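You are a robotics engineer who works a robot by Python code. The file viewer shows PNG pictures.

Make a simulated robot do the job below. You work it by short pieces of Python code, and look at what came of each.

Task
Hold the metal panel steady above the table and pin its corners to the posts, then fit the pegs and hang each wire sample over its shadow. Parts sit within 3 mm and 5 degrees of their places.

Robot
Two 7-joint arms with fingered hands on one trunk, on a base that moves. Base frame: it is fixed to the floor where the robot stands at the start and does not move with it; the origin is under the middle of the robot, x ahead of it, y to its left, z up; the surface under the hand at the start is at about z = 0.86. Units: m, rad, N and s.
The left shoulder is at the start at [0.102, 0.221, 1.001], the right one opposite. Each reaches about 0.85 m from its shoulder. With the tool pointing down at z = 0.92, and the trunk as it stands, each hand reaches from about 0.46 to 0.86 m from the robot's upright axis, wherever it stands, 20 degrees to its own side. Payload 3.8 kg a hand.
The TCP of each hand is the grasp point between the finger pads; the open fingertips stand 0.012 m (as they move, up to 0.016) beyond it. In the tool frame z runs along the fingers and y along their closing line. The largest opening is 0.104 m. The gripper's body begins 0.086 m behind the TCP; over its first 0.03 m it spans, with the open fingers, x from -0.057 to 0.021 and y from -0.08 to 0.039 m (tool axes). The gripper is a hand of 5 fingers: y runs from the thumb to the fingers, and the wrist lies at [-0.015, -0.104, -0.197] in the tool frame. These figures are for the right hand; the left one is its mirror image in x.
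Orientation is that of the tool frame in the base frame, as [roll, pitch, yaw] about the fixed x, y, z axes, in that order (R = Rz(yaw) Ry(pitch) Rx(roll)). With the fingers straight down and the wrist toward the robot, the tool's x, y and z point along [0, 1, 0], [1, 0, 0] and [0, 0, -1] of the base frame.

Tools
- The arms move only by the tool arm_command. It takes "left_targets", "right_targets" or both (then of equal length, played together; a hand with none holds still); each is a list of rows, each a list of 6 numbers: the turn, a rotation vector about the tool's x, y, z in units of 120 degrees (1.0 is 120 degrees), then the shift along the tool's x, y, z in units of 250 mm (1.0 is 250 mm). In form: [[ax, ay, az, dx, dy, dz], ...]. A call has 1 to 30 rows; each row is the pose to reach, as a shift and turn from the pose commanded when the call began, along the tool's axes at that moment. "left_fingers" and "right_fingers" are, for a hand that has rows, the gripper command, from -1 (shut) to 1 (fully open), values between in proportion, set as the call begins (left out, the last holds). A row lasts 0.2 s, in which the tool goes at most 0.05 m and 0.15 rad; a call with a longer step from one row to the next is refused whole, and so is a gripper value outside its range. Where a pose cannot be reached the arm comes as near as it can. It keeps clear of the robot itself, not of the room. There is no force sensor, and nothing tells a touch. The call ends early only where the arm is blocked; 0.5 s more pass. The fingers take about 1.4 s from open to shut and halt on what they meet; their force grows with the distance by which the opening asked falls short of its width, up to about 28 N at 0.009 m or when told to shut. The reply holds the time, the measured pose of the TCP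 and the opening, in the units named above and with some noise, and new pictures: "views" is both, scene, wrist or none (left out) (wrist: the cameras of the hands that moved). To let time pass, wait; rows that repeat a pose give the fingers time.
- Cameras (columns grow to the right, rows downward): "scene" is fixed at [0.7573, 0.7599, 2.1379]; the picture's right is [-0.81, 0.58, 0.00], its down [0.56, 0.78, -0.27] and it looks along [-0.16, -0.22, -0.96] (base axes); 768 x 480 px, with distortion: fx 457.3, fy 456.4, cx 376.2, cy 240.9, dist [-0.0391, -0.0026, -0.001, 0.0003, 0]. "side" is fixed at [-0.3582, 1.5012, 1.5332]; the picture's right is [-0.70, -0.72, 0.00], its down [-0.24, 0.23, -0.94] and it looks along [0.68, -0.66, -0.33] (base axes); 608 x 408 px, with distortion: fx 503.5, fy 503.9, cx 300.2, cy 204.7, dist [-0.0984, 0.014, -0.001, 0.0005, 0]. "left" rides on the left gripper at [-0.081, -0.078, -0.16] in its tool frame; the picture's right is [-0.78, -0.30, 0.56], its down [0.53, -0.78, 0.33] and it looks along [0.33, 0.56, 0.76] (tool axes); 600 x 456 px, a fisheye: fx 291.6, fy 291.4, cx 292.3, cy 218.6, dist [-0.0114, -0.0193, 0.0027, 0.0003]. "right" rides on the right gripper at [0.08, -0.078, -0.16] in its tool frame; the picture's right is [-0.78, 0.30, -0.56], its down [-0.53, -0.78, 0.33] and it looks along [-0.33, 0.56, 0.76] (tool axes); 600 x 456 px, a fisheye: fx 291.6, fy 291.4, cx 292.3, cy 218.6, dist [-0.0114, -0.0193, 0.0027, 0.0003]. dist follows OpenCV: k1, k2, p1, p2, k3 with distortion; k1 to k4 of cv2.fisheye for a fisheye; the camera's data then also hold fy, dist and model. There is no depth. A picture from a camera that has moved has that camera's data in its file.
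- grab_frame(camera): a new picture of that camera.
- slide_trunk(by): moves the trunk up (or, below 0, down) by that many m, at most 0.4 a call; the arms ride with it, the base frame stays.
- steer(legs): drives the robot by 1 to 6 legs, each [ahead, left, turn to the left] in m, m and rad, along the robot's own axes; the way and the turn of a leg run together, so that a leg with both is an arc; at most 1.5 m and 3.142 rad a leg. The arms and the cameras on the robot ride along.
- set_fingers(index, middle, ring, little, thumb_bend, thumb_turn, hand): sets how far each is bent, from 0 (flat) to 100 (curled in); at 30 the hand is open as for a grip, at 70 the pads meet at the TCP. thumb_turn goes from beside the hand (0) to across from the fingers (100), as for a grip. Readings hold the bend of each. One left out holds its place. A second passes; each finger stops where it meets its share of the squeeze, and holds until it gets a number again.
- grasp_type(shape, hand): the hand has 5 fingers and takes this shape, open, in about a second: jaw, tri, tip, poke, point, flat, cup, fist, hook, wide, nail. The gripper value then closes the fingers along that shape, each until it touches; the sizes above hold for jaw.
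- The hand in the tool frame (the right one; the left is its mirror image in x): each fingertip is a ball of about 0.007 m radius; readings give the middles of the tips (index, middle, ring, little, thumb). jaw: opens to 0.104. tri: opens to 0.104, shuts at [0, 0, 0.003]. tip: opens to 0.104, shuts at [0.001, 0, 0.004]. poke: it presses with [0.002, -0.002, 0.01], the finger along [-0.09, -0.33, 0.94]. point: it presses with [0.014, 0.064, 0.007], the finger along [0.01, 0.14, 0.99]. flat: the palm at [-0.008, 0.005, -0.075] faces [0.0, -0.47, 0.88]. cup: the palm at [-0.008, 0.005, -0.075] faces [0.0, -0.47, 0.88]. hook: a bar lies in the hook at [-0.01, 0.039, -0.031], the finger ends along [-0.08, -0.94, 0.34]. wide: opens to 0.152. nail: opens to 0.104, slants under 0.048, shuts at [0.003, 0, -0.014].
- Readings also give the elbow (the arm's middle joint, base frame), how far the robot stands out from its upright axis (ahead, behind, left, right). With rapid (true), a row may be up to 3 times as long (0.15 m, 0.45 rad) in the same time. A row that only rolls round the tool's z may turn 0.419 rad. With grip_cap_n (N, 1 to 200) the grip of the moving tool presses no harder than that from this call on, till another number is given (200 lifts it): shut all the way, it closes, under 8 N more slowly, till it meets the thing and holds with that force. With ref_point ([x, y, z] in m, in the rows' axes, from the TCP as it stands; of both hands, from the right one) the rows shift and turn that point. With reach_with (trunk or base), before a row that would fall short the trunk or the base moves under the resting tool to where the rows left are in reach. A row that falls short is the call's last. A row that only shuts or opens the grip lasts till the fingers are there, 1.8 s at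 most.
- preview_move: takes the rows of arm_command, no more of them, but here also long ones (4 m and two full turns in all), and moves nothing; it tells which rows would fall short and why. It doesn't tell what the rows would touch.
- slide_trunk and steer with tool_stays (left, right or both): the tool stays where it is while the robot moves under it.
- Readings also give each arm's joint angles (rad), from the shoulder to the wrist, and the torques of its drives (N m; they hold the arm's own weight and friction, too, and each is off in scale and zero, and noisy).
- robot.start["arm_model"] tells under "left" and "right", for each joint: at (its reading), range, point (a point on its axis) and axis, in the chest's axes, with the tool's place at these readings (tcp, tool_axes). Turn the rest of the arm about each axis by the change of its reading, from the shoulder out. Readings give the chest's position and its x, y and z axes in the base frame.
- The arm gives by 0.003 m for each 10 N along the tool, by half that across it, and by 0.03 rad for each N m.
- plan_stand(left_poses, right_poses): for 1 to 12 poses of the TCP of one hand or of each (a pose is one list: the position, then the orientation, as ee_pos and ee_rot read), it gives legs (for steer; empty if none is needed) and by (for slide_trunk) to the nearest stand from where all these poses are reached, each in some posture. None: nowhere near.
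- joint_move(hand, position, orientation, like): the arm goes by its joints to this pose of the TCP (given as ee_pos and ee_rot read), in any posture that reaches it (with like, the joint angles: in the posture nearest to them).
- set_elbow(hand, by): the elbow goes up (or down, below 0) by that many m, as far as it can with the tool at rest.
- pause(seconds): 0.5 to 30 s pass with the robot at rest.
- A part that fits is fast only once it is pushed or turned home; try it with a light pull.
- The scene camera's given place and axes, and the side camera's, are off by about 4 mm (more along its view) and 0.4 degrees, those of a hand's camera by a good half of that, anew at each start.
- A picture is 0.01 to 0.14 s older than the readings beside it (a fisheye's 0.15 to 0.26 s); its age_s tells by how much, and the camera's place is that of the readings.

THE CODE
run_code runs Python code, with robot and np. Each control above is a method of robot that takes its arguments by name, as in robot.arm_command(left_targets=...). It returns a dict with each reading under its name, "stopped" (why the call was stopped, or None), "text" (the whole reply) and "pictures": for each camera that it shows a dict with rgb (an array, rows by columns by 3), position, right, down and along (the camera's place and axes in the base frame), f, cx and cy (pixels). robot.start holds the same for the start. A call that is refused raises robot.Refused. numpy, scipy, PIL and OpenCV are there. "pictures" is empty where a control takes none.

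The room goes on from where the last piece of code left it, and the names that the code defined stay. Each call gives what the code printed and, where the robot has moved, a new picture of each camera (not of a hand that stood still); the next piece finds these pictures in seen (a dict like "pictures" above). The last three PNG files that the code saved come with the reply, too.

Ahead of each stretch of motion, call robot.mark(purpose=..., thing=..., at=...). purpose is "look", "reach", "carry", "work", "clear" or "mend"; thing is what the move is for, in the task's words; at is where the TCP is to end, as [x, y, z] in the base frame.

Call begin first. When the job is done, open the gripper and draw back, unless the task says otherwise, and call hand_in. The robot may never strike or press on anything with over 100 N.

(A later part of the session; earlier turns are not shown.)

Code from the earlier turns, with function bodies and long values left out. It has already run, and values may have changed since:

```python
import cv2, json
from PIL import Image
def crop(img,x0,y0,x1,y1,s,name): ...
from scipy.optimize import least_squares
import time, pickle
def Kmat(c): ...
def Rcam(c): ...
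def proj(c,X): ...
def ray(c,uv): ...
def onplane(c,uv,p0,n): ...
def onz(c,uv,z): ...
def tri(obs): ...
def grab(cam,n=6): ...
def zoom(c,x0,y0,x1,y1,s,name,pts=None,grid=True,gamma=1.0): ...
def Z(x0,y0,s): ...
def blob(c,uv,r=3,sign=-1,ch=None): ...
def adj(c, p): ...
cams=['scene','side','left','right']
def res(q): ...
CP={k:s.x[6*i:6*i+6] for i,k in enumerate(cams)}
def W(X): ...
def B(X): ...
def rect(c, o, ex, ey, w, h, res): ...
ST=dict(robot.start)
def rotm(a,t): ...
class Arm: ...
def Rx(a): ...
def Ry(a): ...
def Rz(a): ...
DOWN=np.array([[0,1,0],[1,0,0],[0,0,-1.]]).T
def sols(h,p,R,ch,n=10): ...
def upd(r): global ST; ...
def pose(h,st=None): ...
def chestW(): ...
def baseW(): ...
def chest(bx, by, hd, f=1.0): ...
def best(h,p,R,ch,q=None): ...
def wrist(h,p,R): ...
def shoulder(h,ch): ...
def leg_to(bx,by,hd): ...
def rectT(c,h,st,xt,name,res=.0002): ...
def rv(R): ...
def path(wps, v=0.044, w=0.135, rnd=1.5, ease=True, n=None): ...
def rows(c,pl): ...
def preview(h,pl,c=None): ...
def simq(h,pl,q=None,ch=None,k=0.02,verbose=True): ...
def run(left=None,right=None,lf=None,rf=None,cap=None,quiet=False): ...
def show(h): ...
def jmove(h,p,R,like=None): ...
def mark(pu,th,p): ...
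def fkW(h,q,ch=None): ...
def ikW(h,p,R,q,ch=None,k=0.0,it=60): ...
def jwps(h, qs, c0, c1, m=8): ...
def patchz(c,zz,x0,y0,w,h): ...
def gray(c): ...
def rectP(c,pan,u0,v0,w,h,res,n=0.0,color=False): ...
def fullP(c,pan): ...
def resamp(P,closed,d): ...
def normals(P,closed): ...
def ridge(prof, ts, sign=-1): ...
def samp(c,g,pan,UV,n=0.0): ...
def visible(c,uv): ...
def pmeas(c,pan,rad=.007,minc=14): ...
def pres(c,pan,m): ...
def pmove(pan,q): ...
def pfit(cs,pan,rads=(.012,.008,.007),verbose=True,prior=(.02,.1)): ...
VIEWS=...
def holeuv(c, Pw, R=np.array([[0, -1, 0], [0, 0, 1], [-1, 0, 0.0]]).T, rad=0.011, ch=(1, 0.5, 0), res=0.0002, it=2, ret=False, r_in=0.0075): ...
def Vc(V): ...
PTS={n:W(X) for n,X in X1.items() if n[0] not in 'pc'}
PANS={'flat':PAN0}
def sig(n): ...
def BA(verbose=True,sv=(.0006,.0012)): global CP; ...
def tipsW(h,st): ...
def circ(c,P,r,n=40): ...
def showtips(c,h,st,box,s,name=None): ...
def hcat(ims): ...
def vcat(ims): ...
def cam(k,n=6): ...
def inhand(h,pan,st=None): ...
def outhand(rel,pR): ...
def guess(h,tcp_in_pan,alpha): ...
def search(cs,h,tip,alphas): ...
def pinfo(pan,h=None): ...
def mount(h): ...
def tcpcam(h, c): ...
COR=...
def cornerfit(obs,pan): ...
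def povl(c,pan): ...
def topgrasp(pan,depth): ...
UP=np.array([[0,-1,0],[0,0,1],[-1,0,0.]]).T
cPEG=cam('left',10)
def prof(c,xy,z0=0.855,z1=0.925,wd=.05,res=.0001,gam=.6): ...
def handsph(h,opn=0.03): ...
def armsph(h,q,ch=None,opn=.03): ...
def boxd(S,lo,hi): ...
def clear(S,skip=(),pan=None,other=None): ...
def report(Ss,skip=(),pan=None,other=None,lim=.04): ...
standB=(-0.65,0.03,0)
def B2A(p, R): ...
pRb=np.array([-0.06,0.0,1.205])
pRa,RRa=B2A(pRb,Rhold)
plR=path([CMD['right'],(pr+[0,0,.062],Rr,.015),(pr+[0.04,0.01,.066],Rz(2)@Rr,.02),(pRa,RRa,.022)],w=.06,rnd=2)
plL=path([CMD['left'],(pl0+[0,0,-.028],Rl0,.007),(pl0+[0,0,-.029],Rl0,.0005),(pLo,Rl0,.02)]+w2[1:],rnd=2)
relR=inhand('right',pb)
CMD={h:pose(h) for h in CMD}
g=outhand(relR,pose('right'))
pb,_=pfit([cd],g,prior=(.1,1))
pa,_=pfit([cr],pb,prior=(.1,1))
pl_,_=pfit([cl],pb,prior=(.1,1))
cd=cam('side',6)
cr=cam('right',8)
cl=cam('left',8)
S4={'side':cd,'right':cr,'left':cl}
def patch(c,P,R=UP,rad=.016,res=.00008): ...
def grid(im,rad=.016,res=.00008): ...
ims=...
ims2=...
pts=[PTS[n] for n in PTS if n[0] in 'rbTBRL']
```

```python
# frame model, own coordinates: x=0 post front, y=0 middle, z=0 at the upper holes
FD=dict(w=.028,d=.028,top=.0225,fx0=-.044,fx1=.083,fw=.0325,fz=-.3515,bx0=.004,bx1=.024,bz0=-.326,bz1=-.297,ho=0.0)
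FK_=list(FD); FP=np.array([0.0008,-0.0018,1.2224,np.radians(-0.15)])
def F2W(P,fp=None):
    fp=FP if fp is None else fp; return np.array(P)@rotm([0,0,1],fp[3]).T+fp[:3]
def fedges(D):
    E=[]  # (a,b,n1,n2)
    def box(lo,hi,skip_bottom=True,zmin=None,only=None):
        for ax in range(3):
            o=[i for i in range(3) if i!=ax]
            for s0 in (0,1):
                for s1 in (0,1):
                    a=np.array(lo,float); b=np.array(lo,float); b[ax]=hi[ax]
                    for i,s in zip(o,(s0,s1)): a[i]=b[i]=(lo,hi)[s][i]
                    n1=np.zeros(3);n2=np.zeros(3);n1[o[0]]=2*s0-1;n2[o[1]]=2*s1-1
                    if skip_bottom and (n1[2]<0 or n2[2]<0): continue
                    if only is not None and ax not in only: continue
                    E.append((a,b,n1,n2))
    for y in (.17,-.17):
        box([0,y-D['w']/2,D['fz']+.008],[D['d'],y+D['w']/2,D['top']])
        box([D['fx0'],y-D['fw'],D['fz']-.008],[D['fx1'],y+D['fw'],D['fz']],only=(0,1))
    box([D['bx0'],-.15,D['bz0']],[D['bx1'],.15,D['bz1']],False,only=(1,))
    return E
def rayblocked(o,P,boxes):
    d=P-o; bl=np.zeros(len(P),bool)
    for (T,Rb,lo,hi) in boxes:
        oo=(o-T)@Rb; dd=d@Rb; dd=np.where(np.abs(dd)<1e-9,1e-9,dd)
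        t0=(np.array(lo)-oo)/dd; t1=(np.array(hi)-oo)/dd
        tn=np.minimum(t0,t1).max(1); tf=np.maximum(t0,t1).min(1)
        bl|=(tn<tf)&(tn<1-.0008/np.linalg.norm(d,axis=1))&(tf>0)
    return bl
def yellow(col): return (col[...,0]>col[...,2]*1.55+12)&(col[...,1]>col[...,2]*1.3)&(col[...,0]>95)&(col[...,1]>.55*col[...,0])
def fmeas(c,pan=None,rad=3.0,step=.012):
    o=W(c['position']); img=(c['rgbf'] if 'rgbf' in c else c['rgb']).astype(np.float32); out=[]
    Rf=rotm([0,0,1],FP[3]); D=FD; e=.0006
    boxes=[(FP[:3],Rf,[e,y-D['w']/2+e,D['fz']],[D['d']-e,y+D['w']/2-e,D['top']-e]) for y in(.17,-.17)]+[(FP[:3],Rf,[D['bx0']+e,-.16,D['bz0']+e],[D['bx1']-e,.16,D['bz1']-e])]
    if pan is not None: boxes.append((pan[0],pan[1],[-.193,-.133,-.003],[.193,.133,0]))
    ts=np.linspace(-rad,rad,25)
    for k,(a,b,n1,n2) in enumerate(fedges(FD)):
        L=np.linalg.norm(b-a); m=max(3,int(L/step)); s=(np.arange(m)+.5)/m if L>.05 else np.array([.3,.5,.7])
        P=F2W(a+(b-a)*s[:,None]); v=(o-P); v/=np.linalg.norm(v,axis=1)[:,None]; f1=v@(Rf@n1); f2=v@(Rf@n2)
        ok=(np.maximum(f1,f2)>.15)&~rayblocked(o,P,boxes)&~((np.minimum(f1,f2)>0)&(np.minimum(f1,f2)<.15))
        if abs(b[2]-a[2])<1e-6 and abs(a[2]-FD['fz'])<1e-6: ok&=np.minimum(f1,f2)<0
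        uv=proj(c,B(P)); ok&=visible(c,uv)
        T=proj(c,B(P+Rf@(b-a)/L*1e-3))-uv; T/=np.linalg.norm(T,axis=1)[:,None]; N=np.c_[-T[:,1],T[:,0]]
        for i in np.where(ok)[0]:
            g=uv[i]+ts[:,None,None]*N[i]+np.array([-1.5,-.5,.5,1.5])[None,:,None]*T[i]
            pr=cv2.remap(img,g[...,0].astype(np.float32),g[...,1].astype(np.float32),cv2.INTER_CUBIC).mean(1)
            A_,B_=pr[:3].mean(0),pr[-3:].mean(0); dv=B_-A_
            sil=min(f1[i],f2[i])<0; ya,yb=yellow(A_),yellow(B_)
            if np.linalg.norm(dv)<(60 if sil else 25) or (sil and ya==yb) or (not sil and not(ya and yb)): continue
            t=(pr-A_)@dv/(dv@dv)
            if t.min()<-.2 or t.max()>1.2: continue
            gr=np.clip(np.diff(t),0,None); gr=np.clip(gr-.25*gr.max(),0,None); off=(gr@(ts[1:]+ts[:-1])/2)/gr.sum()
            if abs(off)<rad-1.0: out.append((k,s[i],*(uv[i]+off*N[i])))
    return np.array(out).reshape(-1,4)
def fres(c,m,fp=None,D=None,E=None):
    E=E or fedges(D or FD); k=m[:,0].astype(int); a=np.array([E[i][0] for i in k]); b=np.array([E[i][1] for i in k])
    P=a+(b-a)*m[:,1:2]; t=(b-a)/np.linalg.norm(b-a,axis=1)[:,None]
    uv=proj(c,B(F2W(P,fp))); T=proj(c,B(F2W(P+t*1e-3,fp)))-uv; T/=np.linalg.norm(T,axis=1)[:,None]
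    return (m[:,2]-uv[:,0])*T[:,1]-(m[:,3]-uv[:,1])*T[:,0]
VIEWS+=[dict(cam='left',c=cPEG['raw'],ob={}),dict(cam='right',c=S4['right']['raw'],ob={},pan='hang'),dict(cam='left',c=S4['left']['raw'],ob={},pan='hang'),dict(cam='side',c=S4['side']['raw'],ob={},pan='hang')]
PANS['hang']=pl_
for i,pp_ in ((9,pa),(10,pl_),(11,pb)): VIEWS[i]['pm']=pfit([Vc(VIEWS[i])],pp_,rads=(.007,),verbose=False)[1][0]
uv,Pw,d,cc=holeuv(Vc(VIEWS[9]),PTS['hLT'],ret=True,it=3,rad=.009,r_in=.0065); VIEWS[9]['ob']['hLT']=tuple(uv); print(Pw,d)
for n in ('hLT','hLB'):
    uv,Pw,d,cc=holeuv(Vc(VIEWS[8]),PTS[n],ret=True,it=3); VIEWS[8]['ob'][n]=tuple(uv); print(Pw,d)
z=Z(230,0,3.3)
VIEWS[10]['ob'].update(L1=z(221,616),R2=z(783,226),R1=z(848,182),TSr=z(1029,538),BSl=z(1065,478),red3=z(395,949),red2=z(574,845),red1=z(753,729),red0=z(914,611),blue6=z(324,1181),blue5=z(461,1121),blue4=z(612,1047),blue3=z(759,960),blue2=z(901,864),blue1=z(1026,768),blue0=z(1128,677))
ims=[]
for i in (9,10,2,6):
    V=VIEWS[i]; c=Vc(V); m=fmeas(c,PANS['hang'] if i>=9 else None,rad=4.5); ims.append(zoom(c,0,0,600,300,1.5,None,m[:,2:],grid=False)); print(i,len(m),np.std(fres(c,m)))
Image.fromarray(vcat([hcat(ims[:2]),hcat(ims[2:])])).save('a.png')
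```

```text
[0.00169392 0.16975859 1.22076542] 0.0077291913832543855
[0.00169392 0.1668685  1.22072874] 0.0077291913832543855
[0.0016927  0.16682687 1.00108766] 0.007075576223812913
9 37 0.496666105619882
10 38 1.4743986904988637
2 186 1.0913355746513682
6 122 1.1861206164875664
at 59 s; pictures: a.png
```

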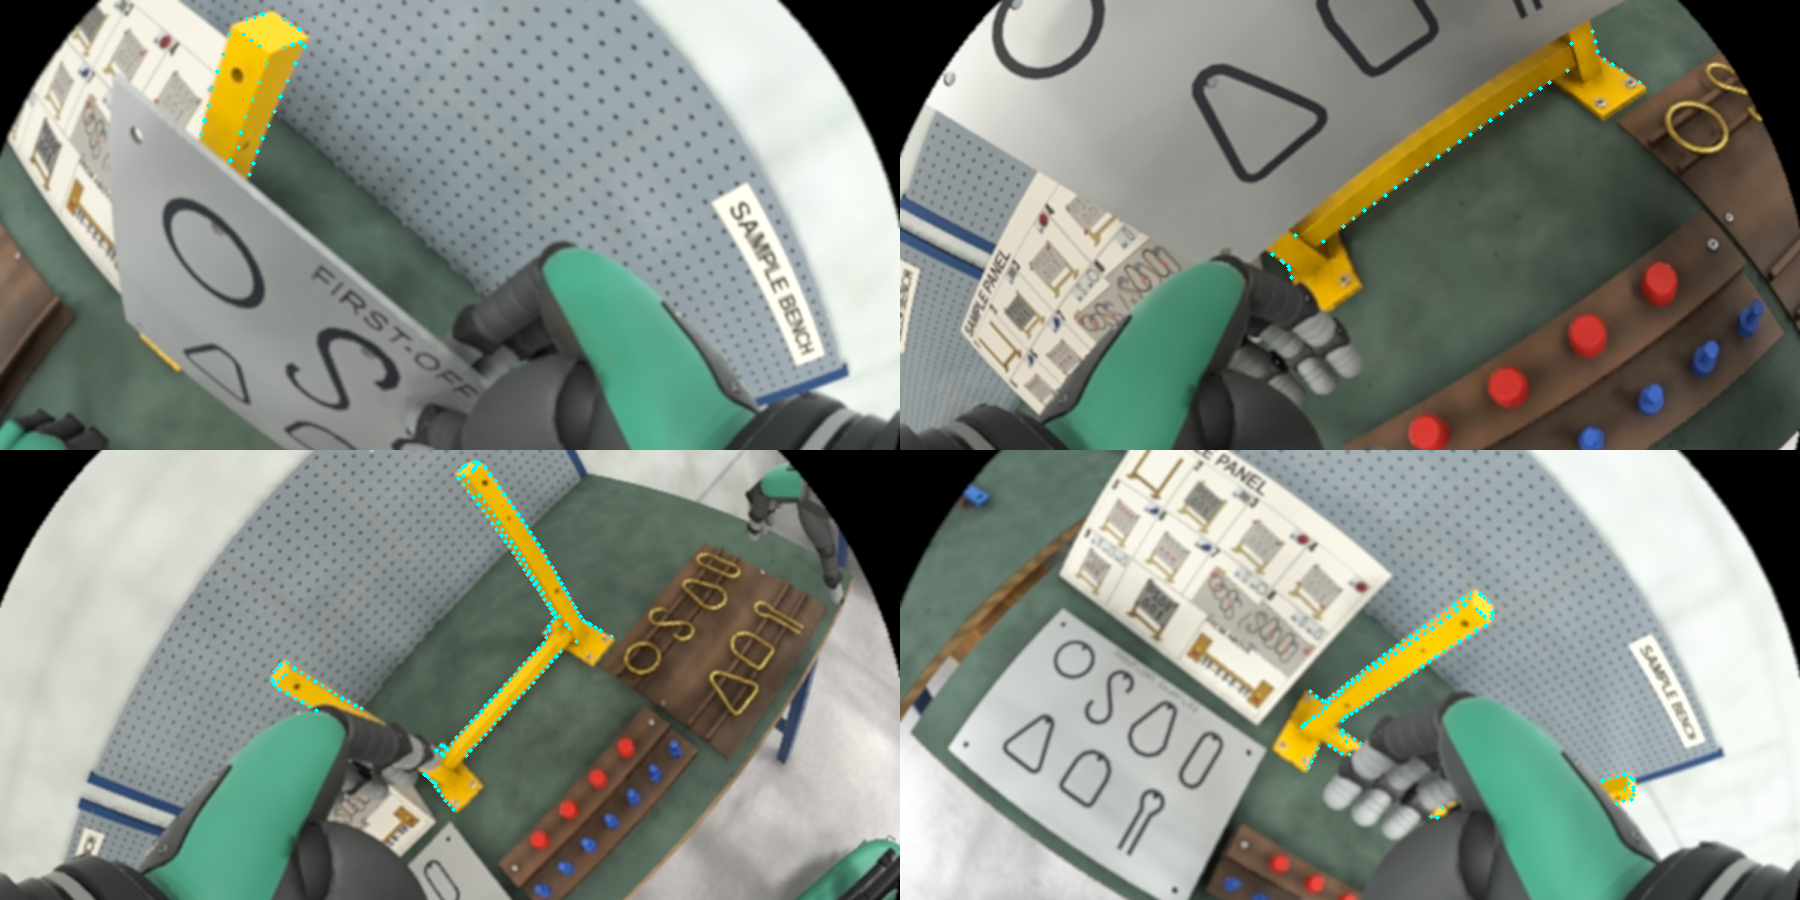

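```python
for i,V in enumerate(VIEWS): V['stand']=0 if i<4 else (1 if i<9 else 2)
HF={'hLT':[0,.17,0],'hLB':[0,.17,-.22],'hRT':[0,-.17,0],'hRB':[0,-.17,-.22]}
SO={}
def standadj(c,s):
    if s is None: return c
    d=dict(c); R=rotm([0,0,1],s[2]); d['position']=B(R@W(c['position'])+[s[0],s[1],0])
    for k in('right','down','along'): d[k]=R@np.array(c[k])
    return d
def Vc(V):
    c=adj(V['c'],CP[V['cam']])
    if V['cam'] in('left','right'): c=standadj(adj(c,V.get('d',np.zeros(6))),SO.get(V['stand']))
    return c
def BA(sv=(.0006,.0013),nfev=8,verbose=True):
    global CP,FP
    nm=[n for n in PTS if n[0]!='h' and sum(n in V['ob'] for V in VIEWS)>=2]; pn=list(PANS)
    hv=[i for i,V in enumerate(VIEWS) if V['cam'] in('left','right')]; sts=sorted(set(V['stand'] for V in VIEWS)-{0})
    o1=24;o2=o1+6*len(hv);o3=o2+6*len(pn);o4=o3+3*len(nm);o5=o4+4;o6=o5+len(FK_)
    FD0=dict(FD)
    def unpack(q):
        Xs={n:PTS[n]+q[o3+3*i:o3+3*i+3] for i,n in enumerate(nm)}; fp=FP+q[o4:o5]; D={k:FD0[k]+q[o5+i] for i,k in enumerate(FK_)}
        for n in HF: Xs[n]=F2W(HF[n],fp)
        return Xs,{n:pmove(PANS[n],q[o2+6*i:o2+6*i+6]) for i,n in enumerate(pn)},fp,D,{s:q[o6+3*i:o6+3*i+3] for i,s in enumerate(sts)}
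    def f(q,rep=False):
        out=[]; Xs,pans,fp,D,so=unpack(q); E=fedges(D)
        for i,V in enumerate(VIEWS):
            j=cams.index(V['cam']); c=adj(V['c'],q[6*j:6*j+6]); d=np.zeros(6)
            if i in hv:
                d=q[o1+6*hv.index(i):o1+6*hv.index(i)+6]; c=standadj(adj(c,d),so.get(V['stand'])); out.append(d/np.array([sv[0]]*3+[sv[1]]*3))
            ns=[n for n in V['ob'] if n in Xs]; e=np.zeros((1,2)); e2=np.zeros(1); e3=np.zeros(1)
            if ns:
                e=proj(c,B([Xs[n] for n in ns]))-np.array([V['ob'][n] for n in ns]); out.append((e/np.array([sig(n)*(2 if V['cam']=='side' else 1) for n in ns])[:,None]).ravel())
            if 'pm' in V: e2=pres(c,pans[V['pan']],V['pm']); out.append(e2/(.35 if V['pan']=='flat' else .6))
            if len(V.get('fm',[])): e3=fres(c,V['fm'],fp,E=E); out.append(e3/.5)
            if rep:
                V['d']=d
                if verbose: print(i,V['cam'],'pts %.2f pan %.2f fr %.2f (%d)'%(np.sqrt((e**2).mean()),np.sqrt((e2**2).mean()),np.median(np.abs(e3))*1.48,len(e3)),np.round(d*1e3,1))
        for j in range(4): out.append(q[6*j:6*j+6]/(np.array([.003,.003,.006,.006,.006,.006]) if j<2 else np.array([.002,.002,.003,.004,.004,.004])))
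        for grp in (['R1','R2','R3','R4','L1','L2'],['TSl','TSr'],['BSl','BSr'],['red%d'%i for i in range(4)],['blue%d'%i for i in range(7)]):
            zs=np.array([Xs[n][2] for n in grp if n in Xs]); out.append((zs-zs.mean())/.0002)
        out.append(pans['flat'][1][:2,2]/.0005); out.append(q[o5:o6]/.01); out.append(q[o6:]/np.tile([.002,.002,.003],len(sts)))
        return np.concatenate(out)
    q0=np.r_[np.concatenate([CP[k] for k in cams]),np.concatenate([VIEWS[i].get('d',np.zeros(6)) for i in hv]),np.zeros(o6-o2),np.concatenate([SO.get(s,np.zeros(3)) for s in sts])]
    s=least_squares(f,q0,loss='soft_l1',x_scale=1e-3,max_nfev=nfev)
    f(s.x,True); Xs,pans,fp,D,so=unpack(s.x); PTS.update(Xs); PANS.update(pans); FD.update(D); SO.update(so); FP=fp; CP={k:s.x[6*j:6*j+6] for j,k in enumerate(cams)}
    if verbose:
        cov=np.sqrt(np.diag(np.linalg.pinv(s.jac.T@s.jac)))
        for j,k in enumerate(cams): print(k,np.round(CP[k]*1e3,1),'+-',np.round(cov[6*j:6*j+6]*1e3,1))
        print('FP',np.round(FP,4),np.round(cov[o4:o5]*1e3,1),{k:round(v*1e3,1) for k,v in FD.items()},{k:np.round(v*1e3,1) for k,v in SO.items()})
t=time.time()
for it,rad in enumerate((4.5,3.0)):
    for V in VIEWS: V['fm']=fmeas(Vc(V),PANS['hang'] if V.get('pan')=='hang' else None,rad=rad if V['cam'] in('left','right') else 2.5,step=.015)
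    BA(verbose=it==1,nfev=6); print(time.time()-t)
pinfo(PANS['hang'])
```

```text
6.05039119720459
0 scene pts 0.19 pan 0.04 fr 0.08 (62) [0. 0. 0. 0. 0. 0.]
1 side pts 0.26 pan 0.08 fr 0.18 (194) [0. 0. 0. 0. 0. 0.]
2 left pts 0.32 pan 0.07 fr 0.28 (173) [-0.4  0.2 -0.3  0.  -0.  -0.4]
3 right pts 0.21 pan 0.00 fr 0.10 (58) [ 0.5  0.2 -0.   0.1  0.8 -0.2]
4 left pts 0.00 pan 0.05 fr 0.00 (1) [ 0.2 -0.1  0.2 -0.1 -0.5  0.5]
5 right pts 0.06 pan 0.06 fr 0.43 (25) [ 0.3  0.1 -0.   0.1  1.3 -0.2]
6 right pts 0.30 pan 0.06 fr 0.45 (103) [-0.3 -0.3 -0.1  0.1 -0.9 -0.3]
7 left pts 0.00 pan 0.07 fr 0.22 (17) [-0.3  0.1  0.3  0.6  1.1  0. ]
8 left pts 0.06 pan 0.00 fr 0.34 (107) [ 0.3  0.  -0.3  0.4  0.5 -0.5]
9 right pts 0.27 pan 0.14 fr 0.35 (31) [-0.4  0.   0.2 -0.8 -2.3  0.6]
10 left pts 0.09 pan 0.14 fr 0.18 (36) [ 0.1 -0.3  0.1 -0.8 -2.2  0.5]
11 side pts 0.00 pan 0.13 fr 0.17 (101) [0. 0. 0. 0. 0. 0.]
scene [ -2.2   8.6   4.7  -1.8  -2.2 -12.7] +- [1.6 1.7 0.9 1.2 1.2 1.2]
side [-2.2 -0.9  4.6 -1.5 -1.4  0.4] +- [1.9 1.3 1.3 0.9 1.2 0.8]
left [ 0.1 -0.9 -1.6  2.1 -4.6  2.4] +- [0.5 0.5 0.7 0.9 1.  0.9]
right [ 0.8  1.1  2.6 -6.7 -5.5 -0.6] +- [0.6 0.7 0.8 1.3 1.4 1. ]
FP [ 0.0021 -0.0019  1.2217 -0.0027] [0.8 0.8 0.6 1.3] {'w': np.float64(28.0), 'd': np.float64(27.1), 'top': np.float64(22.9), 'fx0': np.float64(-45.3), 'fx1': np.float64(85.1), 'fw': np.float64(32.3), 'fz': np.float64(-353.1), 'bx0': np.float64(3.8), 'bx1': np.float64(22.1), 'bz0': np.float64(-329.8), 'bz1': np.float64(-303.6), 'ho': np.float64(0.0)} {1: array([0.5, 0.5, 2.3]), 2: array([ 1.8, -0.1, -0.1])}
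12.933326244354248
centre [-0.0605 -0.0037  1.1138] incl 89.15 roll -0.44 yaw 1.05 bottom [-0.0624 -0.0028  0.9838] top [-0.0586 -0.0047  1.2438]
at 59 s; pictures: none, as the robot has not moved
```

```python
PT=(F2W([-.003,0,-.11]),rotm([0,0,1],FP[3])@UP)
CURST=2
def cam(k,n=6):
    c=grab(k,n); d=adj(c,CP[k])
    if k in('left','right'): d=standadj(d,SO.get(CURST))
    d['raw']=c; d['name']=k; return d
def ptsmeas(c):
    return {}
def jointfit(cs,pan,flush=None,verbose=True,extra=None):
    ds=[np.zeros(6) for c in cs]
    for rad,prad in ((4.5,.009),(3.0,.007)):
        cc=[adj(c,d) for c,d in zip(cs,ds)]
        pm=[pmeas(c,pan,prad) for c in cc]; fm=[fmeas(c,pan,rad=rad if c['name']!='side' else 2.5,step=.008) for c in cc]; E=fedges(FD)
        def f(q):
            pn=pmove(pan,q[:6]); out=[q[:3]/.02,q[3:6]/.1]
            for i,c in enumerate(cs):
                d=q[6+6*i:12+6*i]; c2=adj(c,d); out.append(d/(np.array([.0008]*3+[.0015]*3)*(1 if c['name'] in('left','right') else .3)))
                if len(pm[i][0]): out.append(pres(c2,pn,pm[i])/(.35 if c['name']!='side' else .5))
                if len(fm[i]): out.append(fres(c2,fm[i],E=E)/.5)
                for (k,uvn,uv) in (extra or []):
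                    if k==i: out.append((proj(c2,B(pn[0]+pn[1]@uvn))[0]-uv)/.15)
            if flush: out.append(np.array([((pn[0]+pn[1]@[*COR[n],0])-PT[0])@PT[1][:,2] for n in('TL','TR','BL','BR')])/flush)
            return np.concatenate(out)
        s=least_squares(f,np.r_[np.zeros(6),np.concatenate(ds)],loss='soft_l1',x_scale=1e-3); pan=pmove(pan,s.x[:6]); ds=[s.x[6+6*i:12+6*i] for i in range(len(cs))]
    cc=[adj(c,d) for c,d in zip(cs,ds)]
    if verbose:
        for c,d,a,b in zip(cc,ds,pm,fm): print(' ',c['name'],'pan',len(a[0]),'%.2f'%(np.std(pres(c,pan,a)) if len(a[0]) else 0),'frame',len(b),'%.2f'%(np.median(np.abs(fres(c,b)))*1.48 if len(b) else 0),np.round(d*1e3,1))
        print('  holes off (right,up,out) mm:',{n[1:]:np.round(PT[1].T@((pan[0]+pan[1]@[*COR[n],0])-(PT[0]+PT[1]@[*COR[n],0]))*1e3,1).tolist() for n in('hTL','hTR','hBL','hBR')})
    return pan,cc
def panmove(pan,tgt,h='right'):
    dR=tgt[1]@pan[1].T; p,R=CMD[h]; grip=pan[0]+pan[1]@[0,.088,-.003]
    return p+(tgt[0]+dR@(grip-pan[0]))-grip,dR@R
pan=PANS['hang']; pan=(pan[0],Rx(0.1)@pan[1])
tg=panmove(pan,(PT[0]+PT[1][:,2]*.004,PT[1])); print(np.round(tg[0]-CMD['right'][0],4),np.round(np.degrees(rv(tg[1]@CMD['right'][1].T)),2))
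mark('carry','metal panel',tg[0])
r=run(right=path([CMD['right'],(tg[0],tg[1],.010)],rnd=3))
cd=cam('side',4); cr=cam('right',5); cl=cam('left',5)
g=(PT[0]+PT[1][:,2]*.004,PT[1])
for c in (cd,cr,cl): jointfit([c],g)
pan,cc=jointfit([cd,cr,cl],g)
```

```text
[ 0.0543  0.0026 -0.0021] [-0.53 -0.85 -1.21]
["right joints allow a turn about the tool's z of: [0.873, -0.349]"]
right p [-4.6000e-03  5.0000e-04  1.2022e+00] dp [-0.9 -0.7  0.6] dr [ 0.06 -0.09  0.12] open 0.0001 q [ 1.86  0.27 -1.48  1.09 -1.88  1.32 -2.4 ] el [-0.34 -0.25  1.32]
  side pan 146 0.09 frame 182 0.20 [ 0.  -0.  -0.   0.5  0.2 -0.1]
  holes off (right,up,out) mm: {'TL': [-1.8, 5.0, 7.2], 'TR': [-1.9, -1.3, 3.9], 'BL': [-5.9, 5.1, 10.6], 'BR': [-5.9, -1.2, 7.4]}
  right pan 220 0.14 frame 37 0.30 [-0.9 -0.2 -2.9 -1.9 -1.2 -1.6]
  holes off (right,up,out) mm: {'TL': [-1.6, 4.8, 6.8], 'TR': [-1.7, -2.6, 3.1], 'BL': [-6.3, 5.0, 13.2], 'BR': [-6.4, -2.5, 9.5]}
  left pan 84 0.08 frame 157 0.37 [-2.6  0.3 -0.4 -2.6 -0.8  1.3]
  holes off (right,up,out) mm: {'TL': [-2.4, 4.2, 5.0], 'TR': [-2.4, -2.3, 2.1], 'BL': [-6.5, 4.3, 11.0], 'BR': [-6.6, -2.1, 8.1]}
  side pan 152 0.16 frame 181 0.19 [ 0.  -0.   0.   0.3  0.2 -0.2]
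  right pan 219 0.14 frame 39 0.37 [-1.  -0.1 -2.8  0.8  0.8 -1.2]
  left pan 84 0.09 frame 157 0.35 [-1.6  0.5 -1.1 -2.7 -3.2  0.5]
  holes off (right,up,out) mm: {'TL': [-1.6, 4.9, 6.5], 'TR': [-1.7, -2.4, 2.6], 'BL': [-6.3, 5.0, 12.0], 'BR': [-6.4, -2.3, 8.2]}
at 62 s; pictures: scene, right, side
```

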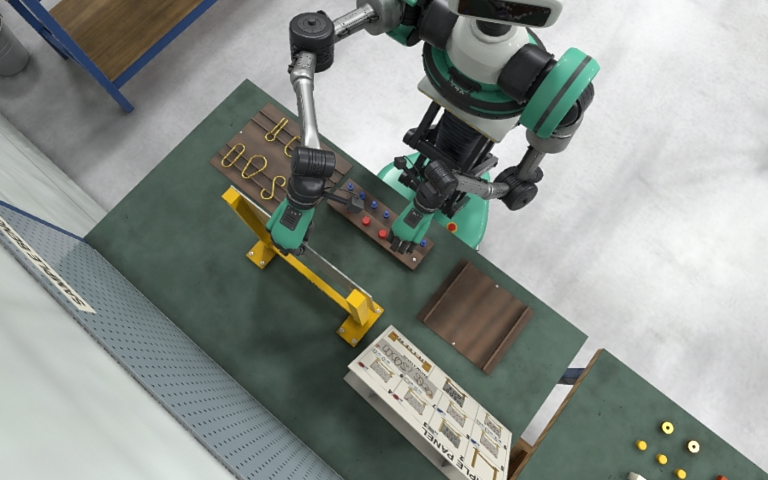

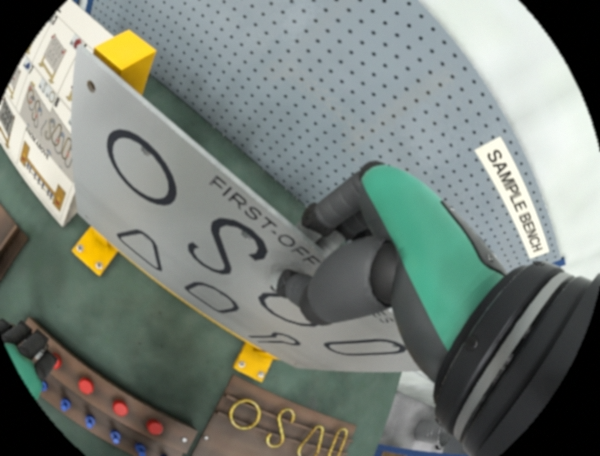

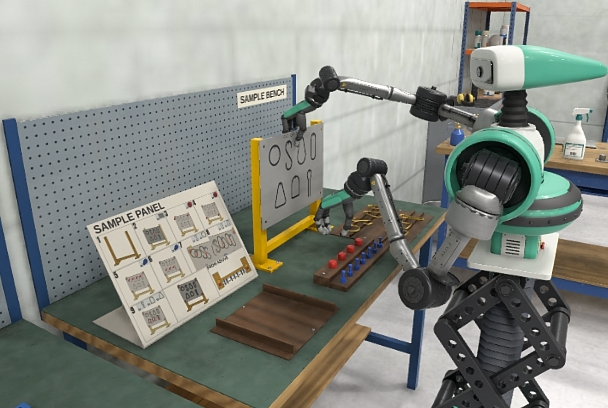

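```python
def rollof(pan): 
    d=np.degrees(rv(PT[1].T@pan[1])); return d
for i in range(6):
    r=upd(robot.pause(seconds=0.5))
    cd=cam('side',1); cl=cam('left',1)
    a,_=pfit([cd],pan,verbose=False); b,_=pfit([cl],pan,verbose=False)
    print(ST['clock'],np.round(rollof(a),2),np.round(rollof(b),2))
```

```text
62.5 [-0.98  0.61 -1.12] [-1.2   0.46 -1.07]
63.0 [-1.04  0.75 -1.16] [-1.27  0.61 -1.17]
63.5 [-1.06  0.72 -1.19] [-1.23  0.65 -1.17]
64.0 [-1.05  0.69 -1.19] [-1.21  0.65 -1.18]
64.5 [-1.13  0.73 -1.19] [-1.15  0.66 -1.19]
65.0 [-1.15  0.72 -1.19] [-1.15  0.65 -1.2 ]
at 65 s; pictures: scene, side
```

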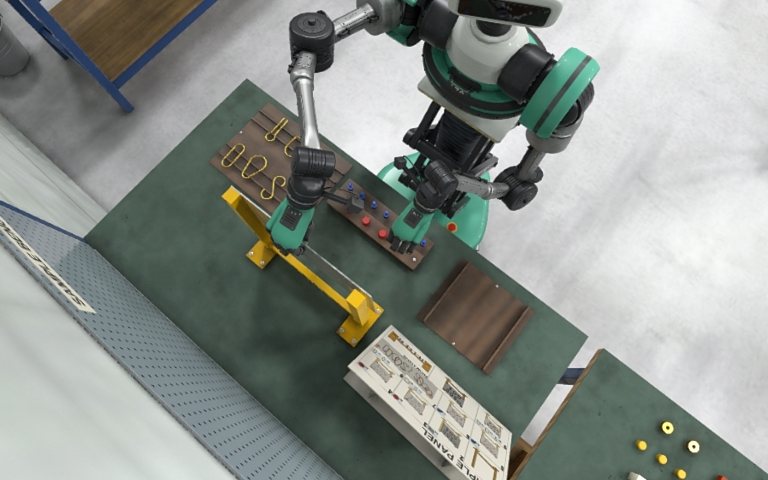

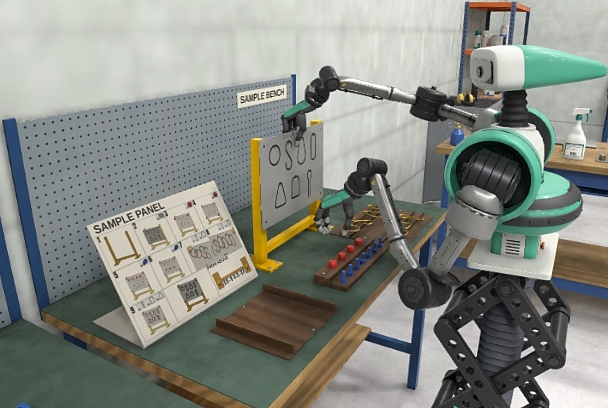

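```python
HOR=np.array([[0,-1,0],[1,0,0],[0,0,1.]]).T
def screwuv(c,n):
    return holeuv(c,PTS[n],HOR,rad=.009,ch=(0,0,-1),it=3,r_in=.0065)
cd=cam('side',6); cr=cam('right',8); cl=cam('left',8)
pan,cc=jointfit([cd,cr,cl],pan)
PANS['hang2']=pan
for c,c2 in zip((cd,cr,cl),cc):
    V=dict(cam=c['name'],c=c['raw'],ob={},pan='hang2',stand=2,pm=pmeas(c2,pan),fm=fmeas(c2,pan,step=.012,rad=3 if c['name']!='side' else 2.5))
    for n in {'side':[],'right':['L1','L2','R1','R2','TSr','BSl'],'left':['L1','R1','R2','TSr','BSl']}[c['name']]: V['ob'][n]=tuple(screwuv(c2,n))
    VIEWS.append(V)
for n in ['L1','R1','R2','TSr','BSl']: VIEWS[10]['ob'][n]=tuple(screwuv(Vc(VIEWS[10]),n))
BA(nfev=8)
PT=(F2W([-.003,0,-.11]),rotm([0,0,1],FP[3])@UP)
def holesoff(pan): return {n[1:]:np.round(PT[1].T@((pan[0]+pan[1]@[*COR[n],0])-(PT[0]+PT[1]@[*COR[n],0]))*1e3,1).tolist() for n in('hTL','hTR','hBL','hBR')}
print(holesoff(PANS['hang2']))
V=VIEWS[-2]; zoom(Vc(V),60,15,170,110,9,'a.png',np.r_[V['fm'][:,2:],povl(Vc(V),PANS['hang2'])])
```

```text
side pan 137 0.12 frame 182 0.21 [ 0.  -0.   0.   0.3  0.2 -0.1]
  right pan 215 0.15 frame 36 0.42 [-0.9 -0.3 -2.9 -2.4  0.7 -1.3]
  left pan 84 0.10 frame 149 0.30 [-1.6  0.9 -0.7 -1.5 -3.   0.1]
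  holes off (right,up,out) mm: {'TL': [-1.4, 5.3, 7.4], 'TR': [-1.5, -2.8, 2.4], 'BL': [-6.6, 5.5, 12.6], 'BR': [-6.7, -2.7, 7.7]}
0 scene pts 0.20 pan 0.04 fr 0.10 (62) [0. 0. 0. 0. 0. 0.]
1 side pts 0.28 pan 0.07 fr 0.17 (194) [0. 0. 0. 0. 0. 0.]
2 left pts 0.33 pan 0.07 fr 0.31 (173) [-0.2  0.1 -0.3  0.1  0.1 -0.3]
3 right pts 0.28 pan 0.00 fr 0.19 (58) [ 0.6  0.2  0.   0.1  0.8 -0.1]
4 left pts 0.00 pan 0.05 fr 0.00 (1) [ 0.3 -0.1  0.1 -0.1 -0.3  0.6]
5 right pts 0.05 pan 0.06 fr 0.44 (25) [ 0.2  0.   0.2  0.1  1.2 -0.2]
6 right pts 0.28 pan 0.06 fr 0.46 (103) [-0.4 -0.4  0.1  0.2 -1.  -0.2]
7 left pts 0.00 pan 0.07 fr 0.27 (17) [-0.1  0.1  0.3  0.7  1.1 -0. ]
8 left pts 0.05 pan 0.00 fr 0.36 (107) [ 0.4  0.  -0.4  0.4  0.6 -0.5]
9 right pts 0.29 pan 0.14 fr 0.33 (31) [ 0.2  0.1  0.9 -0.8 -2.1  0.8]
10 left pts 0.36 pan 0.14 fr 0.12 (36) [ 0.6 -0.8 -0.  -0.6 -2.1  0.5]
11 side pts 0.00 pan 0.13 fr 0.15 (101) [0. 0. 0. 0. 0. 0.]
12 side pts 0.00 pan 0.12 fr 0.18 (124) [0. 0. 0. 0. 0. 0.]
13 right pts 0.46 pan 0.17 fr 0.52 (28) [-0.4  0.1 -1.6 -0.4  0.2 -0.4]
14 left pts 0.69 pan 0.17 fr 0.21 (96) [-1.4  0.3  0.2 -0.4 -0.9  0. ]
scene [ -2.3   8.6   4.6  -1.8  -2.2 -12.7] +- [1.6 1.6 0.9 1.2 1.2 1.2]
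side [-2.2 -0.9  4.6 -1.4 -1.5  0.3] +- [1.9 1.2 1.2 0.8 1.2 0.8]
left [-0.1 -0.9 -1.7  2.  -4.8  2.5] +- [0.5 0.5 0.7 0.9 0.9 0.8]
right [ 0.8  1.1  2.2 -7.1 -5.3 -0.7] +- [0.6 0.6 0.8 1.1 1.2 1. ]
FP [ 0.0023 -0.002   1.2216 -0.0028] [0.8 0.8 0.6 1.3] {'w': np.float64(28.0), 'd': np.float64(27.4), 'top': np.float64(22.9), 'fx0': np.float64(-45.4), 'fx1': np.float64(85.2), 'fw': np.float64(32.3), 'fz': np.float64(-353.0), 'bx0': np.float64(3.7), 'bx1': np.float64(22.2), 'bz0': np.float64(-329.6), 'bz1': np.float64(-304.0), 'ho': np.float64(0.0)} {1: array([0.7, 0.6, 2.3]), 2: array([ 1.6,  0.5, -0.1])}
{'TL': [-1.6, 4.9, 7.0], 'TR': [-1.7, -3.2, 2.0], 'BL': [-6.8, 5.0, 12.2], 'BR': [-6.9, -3.1, 7.1]}
at 65 s; pictures: a.png
```

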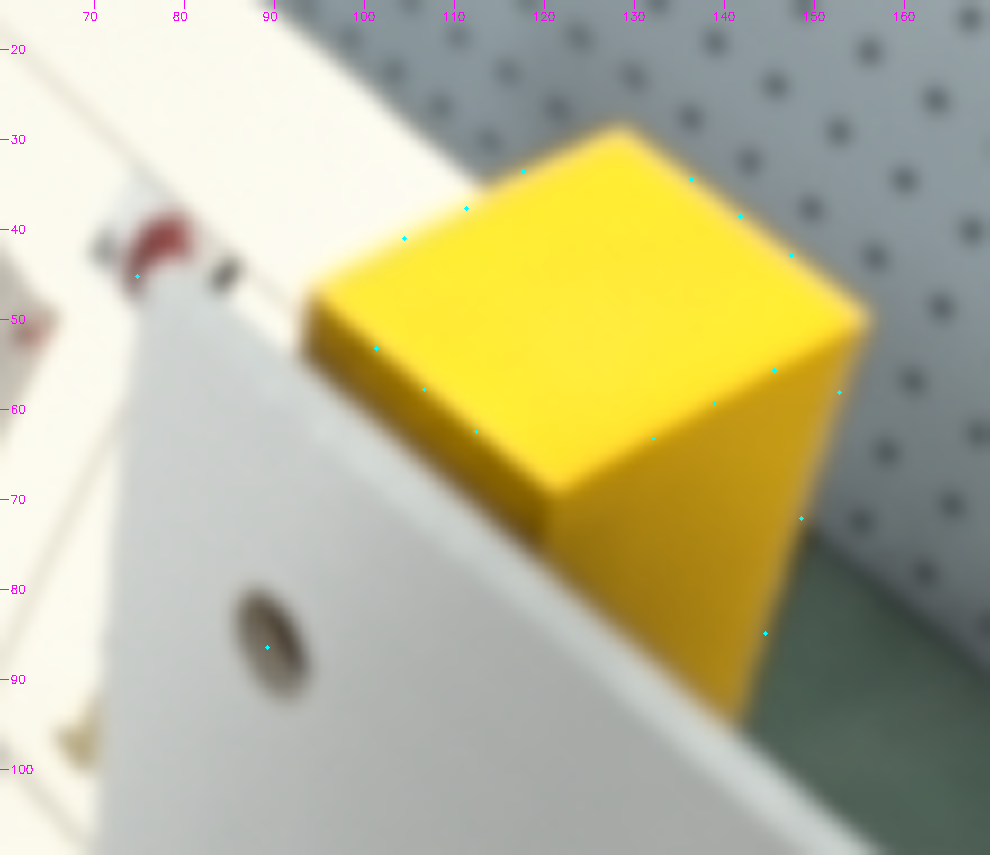

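```python
p,R=CMD['right']
w1=(p+[.0025,-.0017,.0032],Rz(3)@R,.002)
w2=(w1[0]+[0,-.0005,-.0040],Rx(-1.35)@w1[1],.001)
w3=(w2[0]+[.0037,0,0],Rz(-3.85)@w2[1],.0012)
mark('carry','metal panel',w3[0])
pl=path([CMD['right'],w1,(w1[0]+[0,0,1e-5],w1[1],1e-5),w2,w3],w=.03,rnd=1); print(len(pl))
r=run(right=pl)
cd=cam('side',4); cr=cam('right',5); cl=cam('left',5)
pan,cc=jointfit([cd,cr,cl],PT)
pan,cc=jointfit([cd,cr,cl],pan,flush=.0003)
```

```text
12
["right joints allow a turn about the tool's z of: [0.873, -0.349]"]
right p [ 4.0000e-04 -3.6000e-03  1.2012e+00] dp [-2.1 -2.6  0.4] dr [ 0.09 -0.24  0.23] open 0.0001 q [ 1.87  0.25 -1.49  1.06 -1.89  1.33 -2.41] el [-0.34 -0.24  1.32]
  side pan 168 0.13 frame 193 0.14 [ 0.  -0.   0.   0.2  0.  -0.1]
  right pan 211 0.13 frame 98 0.44 [-0.6  1.7 -1.3  3.9  2.3 -3.3]
  left pan 80 0.07 frame 166 0.27 [-1.2 -0.  -0.2 -1.6 -1.6  0.1]
  holes off (right,up,out) mm: {'TL': [2.0, 1.1, 0.8], 'TR': [2.0, -1.8, 0.9], 'BL': [0.2, 1.1, 0.4], 'BR': [0.1, -1.8, 0.5]}
  side pan 160 0.12 frame 194 0.15 [-0.  -0.   0.   0.1 -0.1 -0.2]
  right pan 211 0.13 frame 100 0.44 [-0.4  1.1 -1.   3.3  1.4 -4.8]
  left pan 80 0.07 frame 166 0.30 [-1.4 -0.2 -0.1 -1.8 -1.1  0.3]
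  holes off (right,up,out) mm: {'TL': [1.9, 1.0, 0.4], 'TR': [1.9, -1.8, 0.2], 'BL': [0.1, 1.0, 0.3], 'BR': [0.1, -1.8, 0.2]}
at 68 s; pictures: scene, right, side
```

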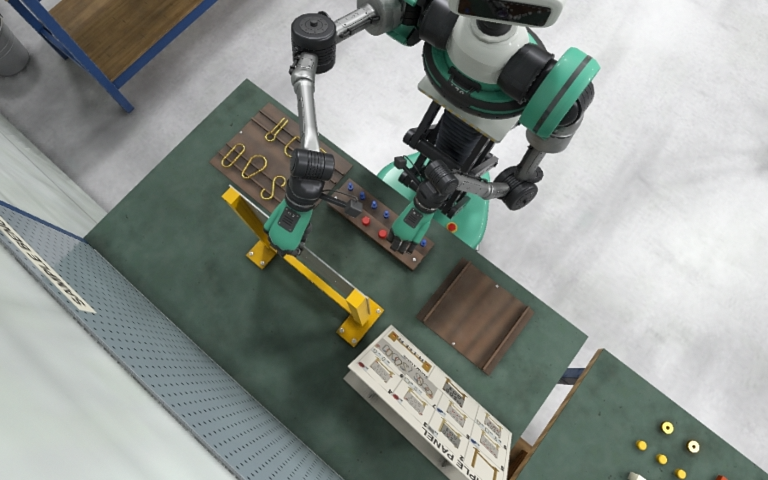

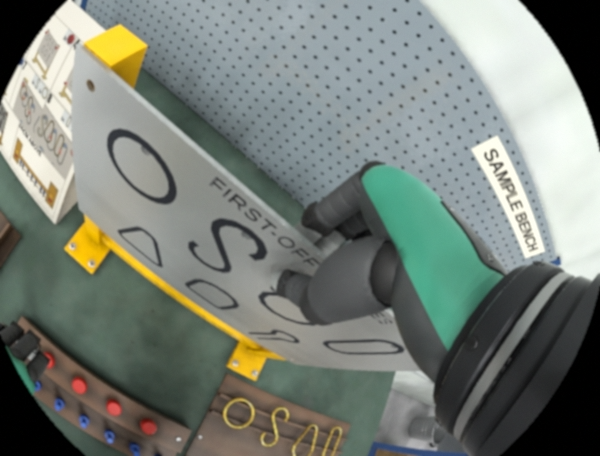

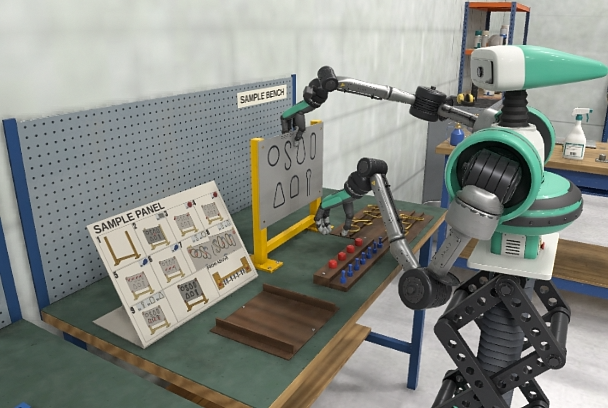

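```python
mark('reach','pin',PTS['red3'])
r=upd(robot.grasp_type(shape='tri',hand='left'))
print(ST['left_bend'],ST['left_fingertips'],ST['left_opening'])
for i in range(4): print(np.round(PTS['red%d'%i],4))
for i in range(7): print(np.round(PTS['blue%d'%i],4))
print(np.round(PTS['TSr'],4),np.round(PTS['TSl'],4),np.round(PTS['BSl'],4))
```

```text
[31.0, 31.0, 94.0, 92.0, 34.0, 98.0] [[-0.0083, 0.0568, 0.003], [0.0091, 0.0584, 0.0042], [0.0251, -0.0084, -0.0535], [0.0369, -0.0083, -0.0561], [0.0004, -0.058, 0.0026]] 0.0979
[-0.2032 -0.0569  0.905 ]
[-0.2032  0.0033  0.9049]
[-0.2031  0.0632  0.9049]
[-0.2029  0.1232  0.9049]
[-0.2588 -0.1002  0.9088]
[-0.2586 -0.0561  0.9088]
[-0.2583 -0.0113  0.9088]
[-0.2583  0.0336  0.9088]
[-0.2586  0.0778  0.9088]
[-0.258   0.1234  0.9088]
[-0.258   0.1684  0.9088]
[-0.204  -0.1114  0.8916] [-0.2032  0.1782  0.8916] [-0.1892 -0.1541  0.8687]
at 69 s; pictures: scene, left, side
```

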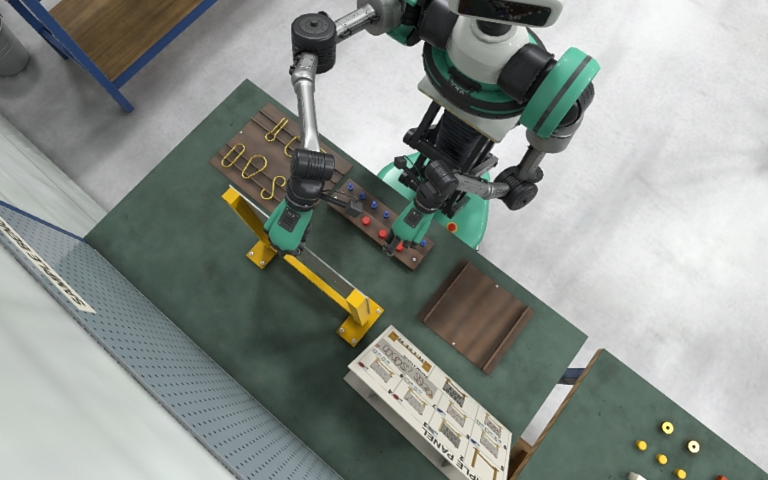

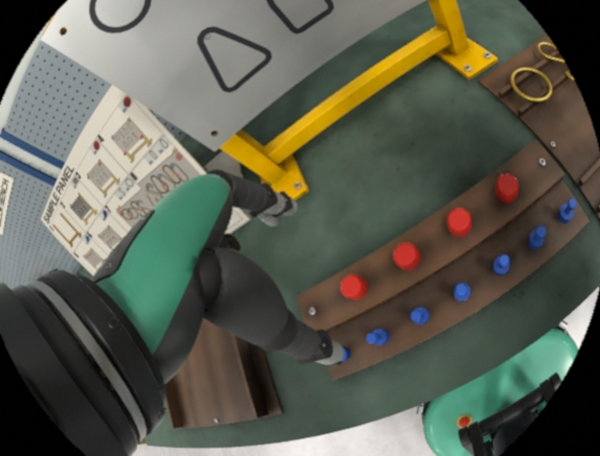

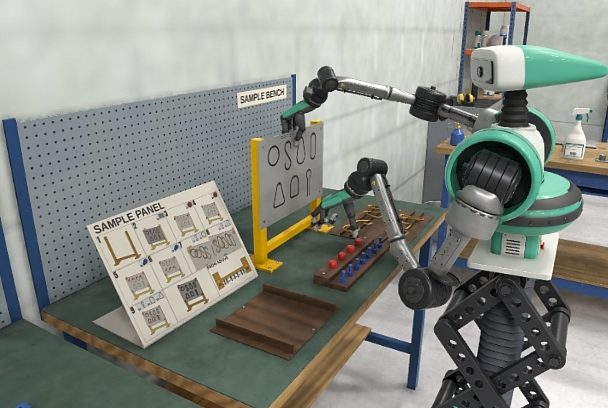

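```python
def gv(opn): return float(np.clip(-1+2*opn/0.104,-1,1))
ph=PTS['red3']+[-.001,0,.024]
p,R=CMD['right']
mark('reach','pin',[ph[0],ph[1],.9035])
plL=path([CMD['left'],(ph,DOWN,.02)],rnd=2.5)
r=run(left=plL,right=path([CMD['right'],(p+[0,.0017,-.0007],R,.0005)],n=len(plL)),lf=gv(.038))
print(ST['left_fingertips'])
cl=cam('left',5); cr=cam('right',4); cd=cam('side',3)
pan,cc=jointfit([cd,cr,cl],pan,flush=.0003)
zoom(cl,250,200,370,330,8,'a.png',proj(cl,B([PTS['red3']])))
```

```text
["left joints allow a turn about the tool's z of: [4.014, -1.047]", "right joints allow a turn about the tool's z of: [0.873, -0.349]"]
left p [-0.204   0.1223  0.9303] dp [-0.1 -0.9  1.4] dr [-0.06  0.09 -0.  ] open 0.039 q [ 0.23  0.24 -0.48  2.13 -0.01 -1.61  0.52] el [-0.54  0.3   0.97]
right p [ 0.002  -0.0015  1.2013] dp [-0.5 -2.2  1.2] dr [ 0.09 -0.24  0.17] open 0.0001 q [ 1.87  0.25 -1.49  1.05 -1.89  1.33 -2.41] el [-0.34 -0.24  1.32]
[[-0.0082, 0.0258, 0.0036], [0.0081, 0.0255, 0.0032], [0.0251, -0.007, -0.0551], [0.0361, -0.0084, -0.062], [0.0, -0.0272, 0.0026]]
  side pan 160 0.13 frame 201 0.16 [ 0.  -0.   0.   0.1 -0.1 -0.1]
  right pan 209 0.14 frame 85 0.29 [-1.1  0.7 -0.8 -0.1  2.9 -2.7]
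  left pan 30 0.07 frame 124 0.48 [-1.2  0.6 -0.5 -1.3 -1.6  0.9]
  holes off (right,up,out) mm: {'TL': [0.3, 1.5, 0.6], 'TR': [0.3, -2.0, 0.2], 'BL': [-2.0, 1.5, 0.6], 'BR': [-2.0, -2.0, 0.1]}
at 71 s; pictures: scene, left, side, a.png
```

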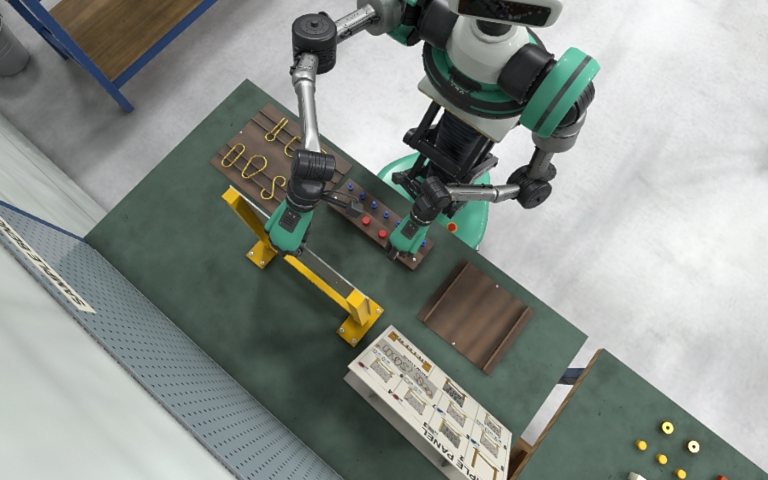

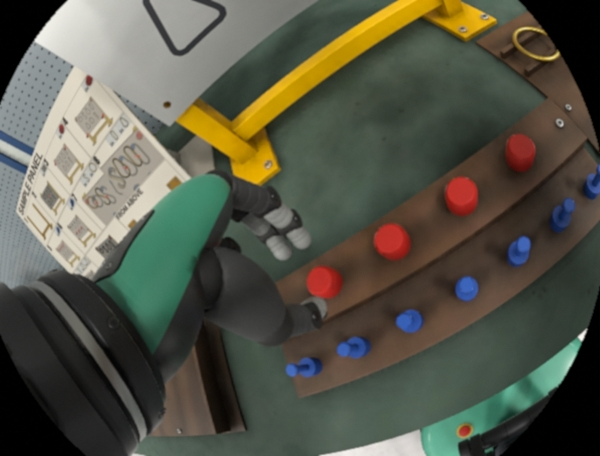

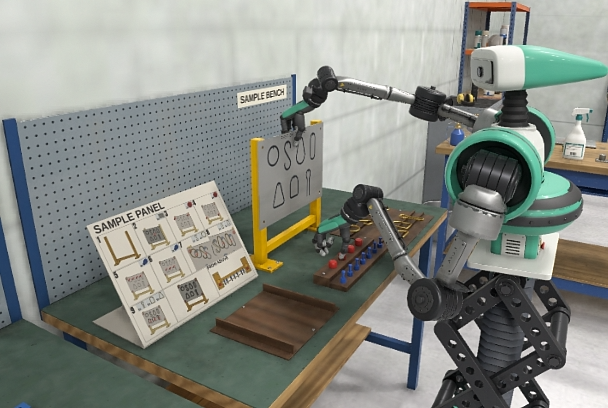

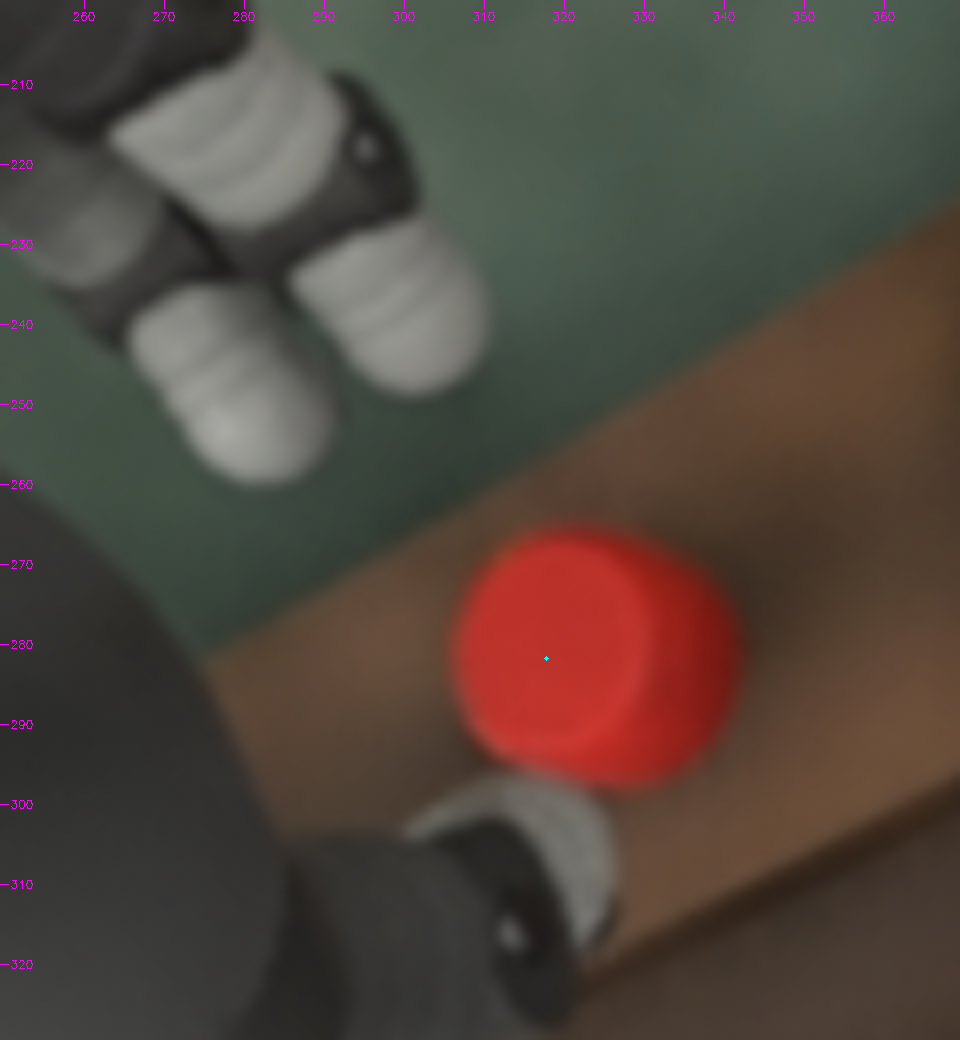

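```python
from scipy.spatial import ConvexHull
from matplotlib.path import Path as MPath
```

```text
Traceback (most recent call last):
  File "code62", line 3, in <module>
    from matplotlib.path import Path as MPath
ModuleNotFoundError: No module named 'matplotlib'
at 71 s; pictures: none, as the robot has not moved
```

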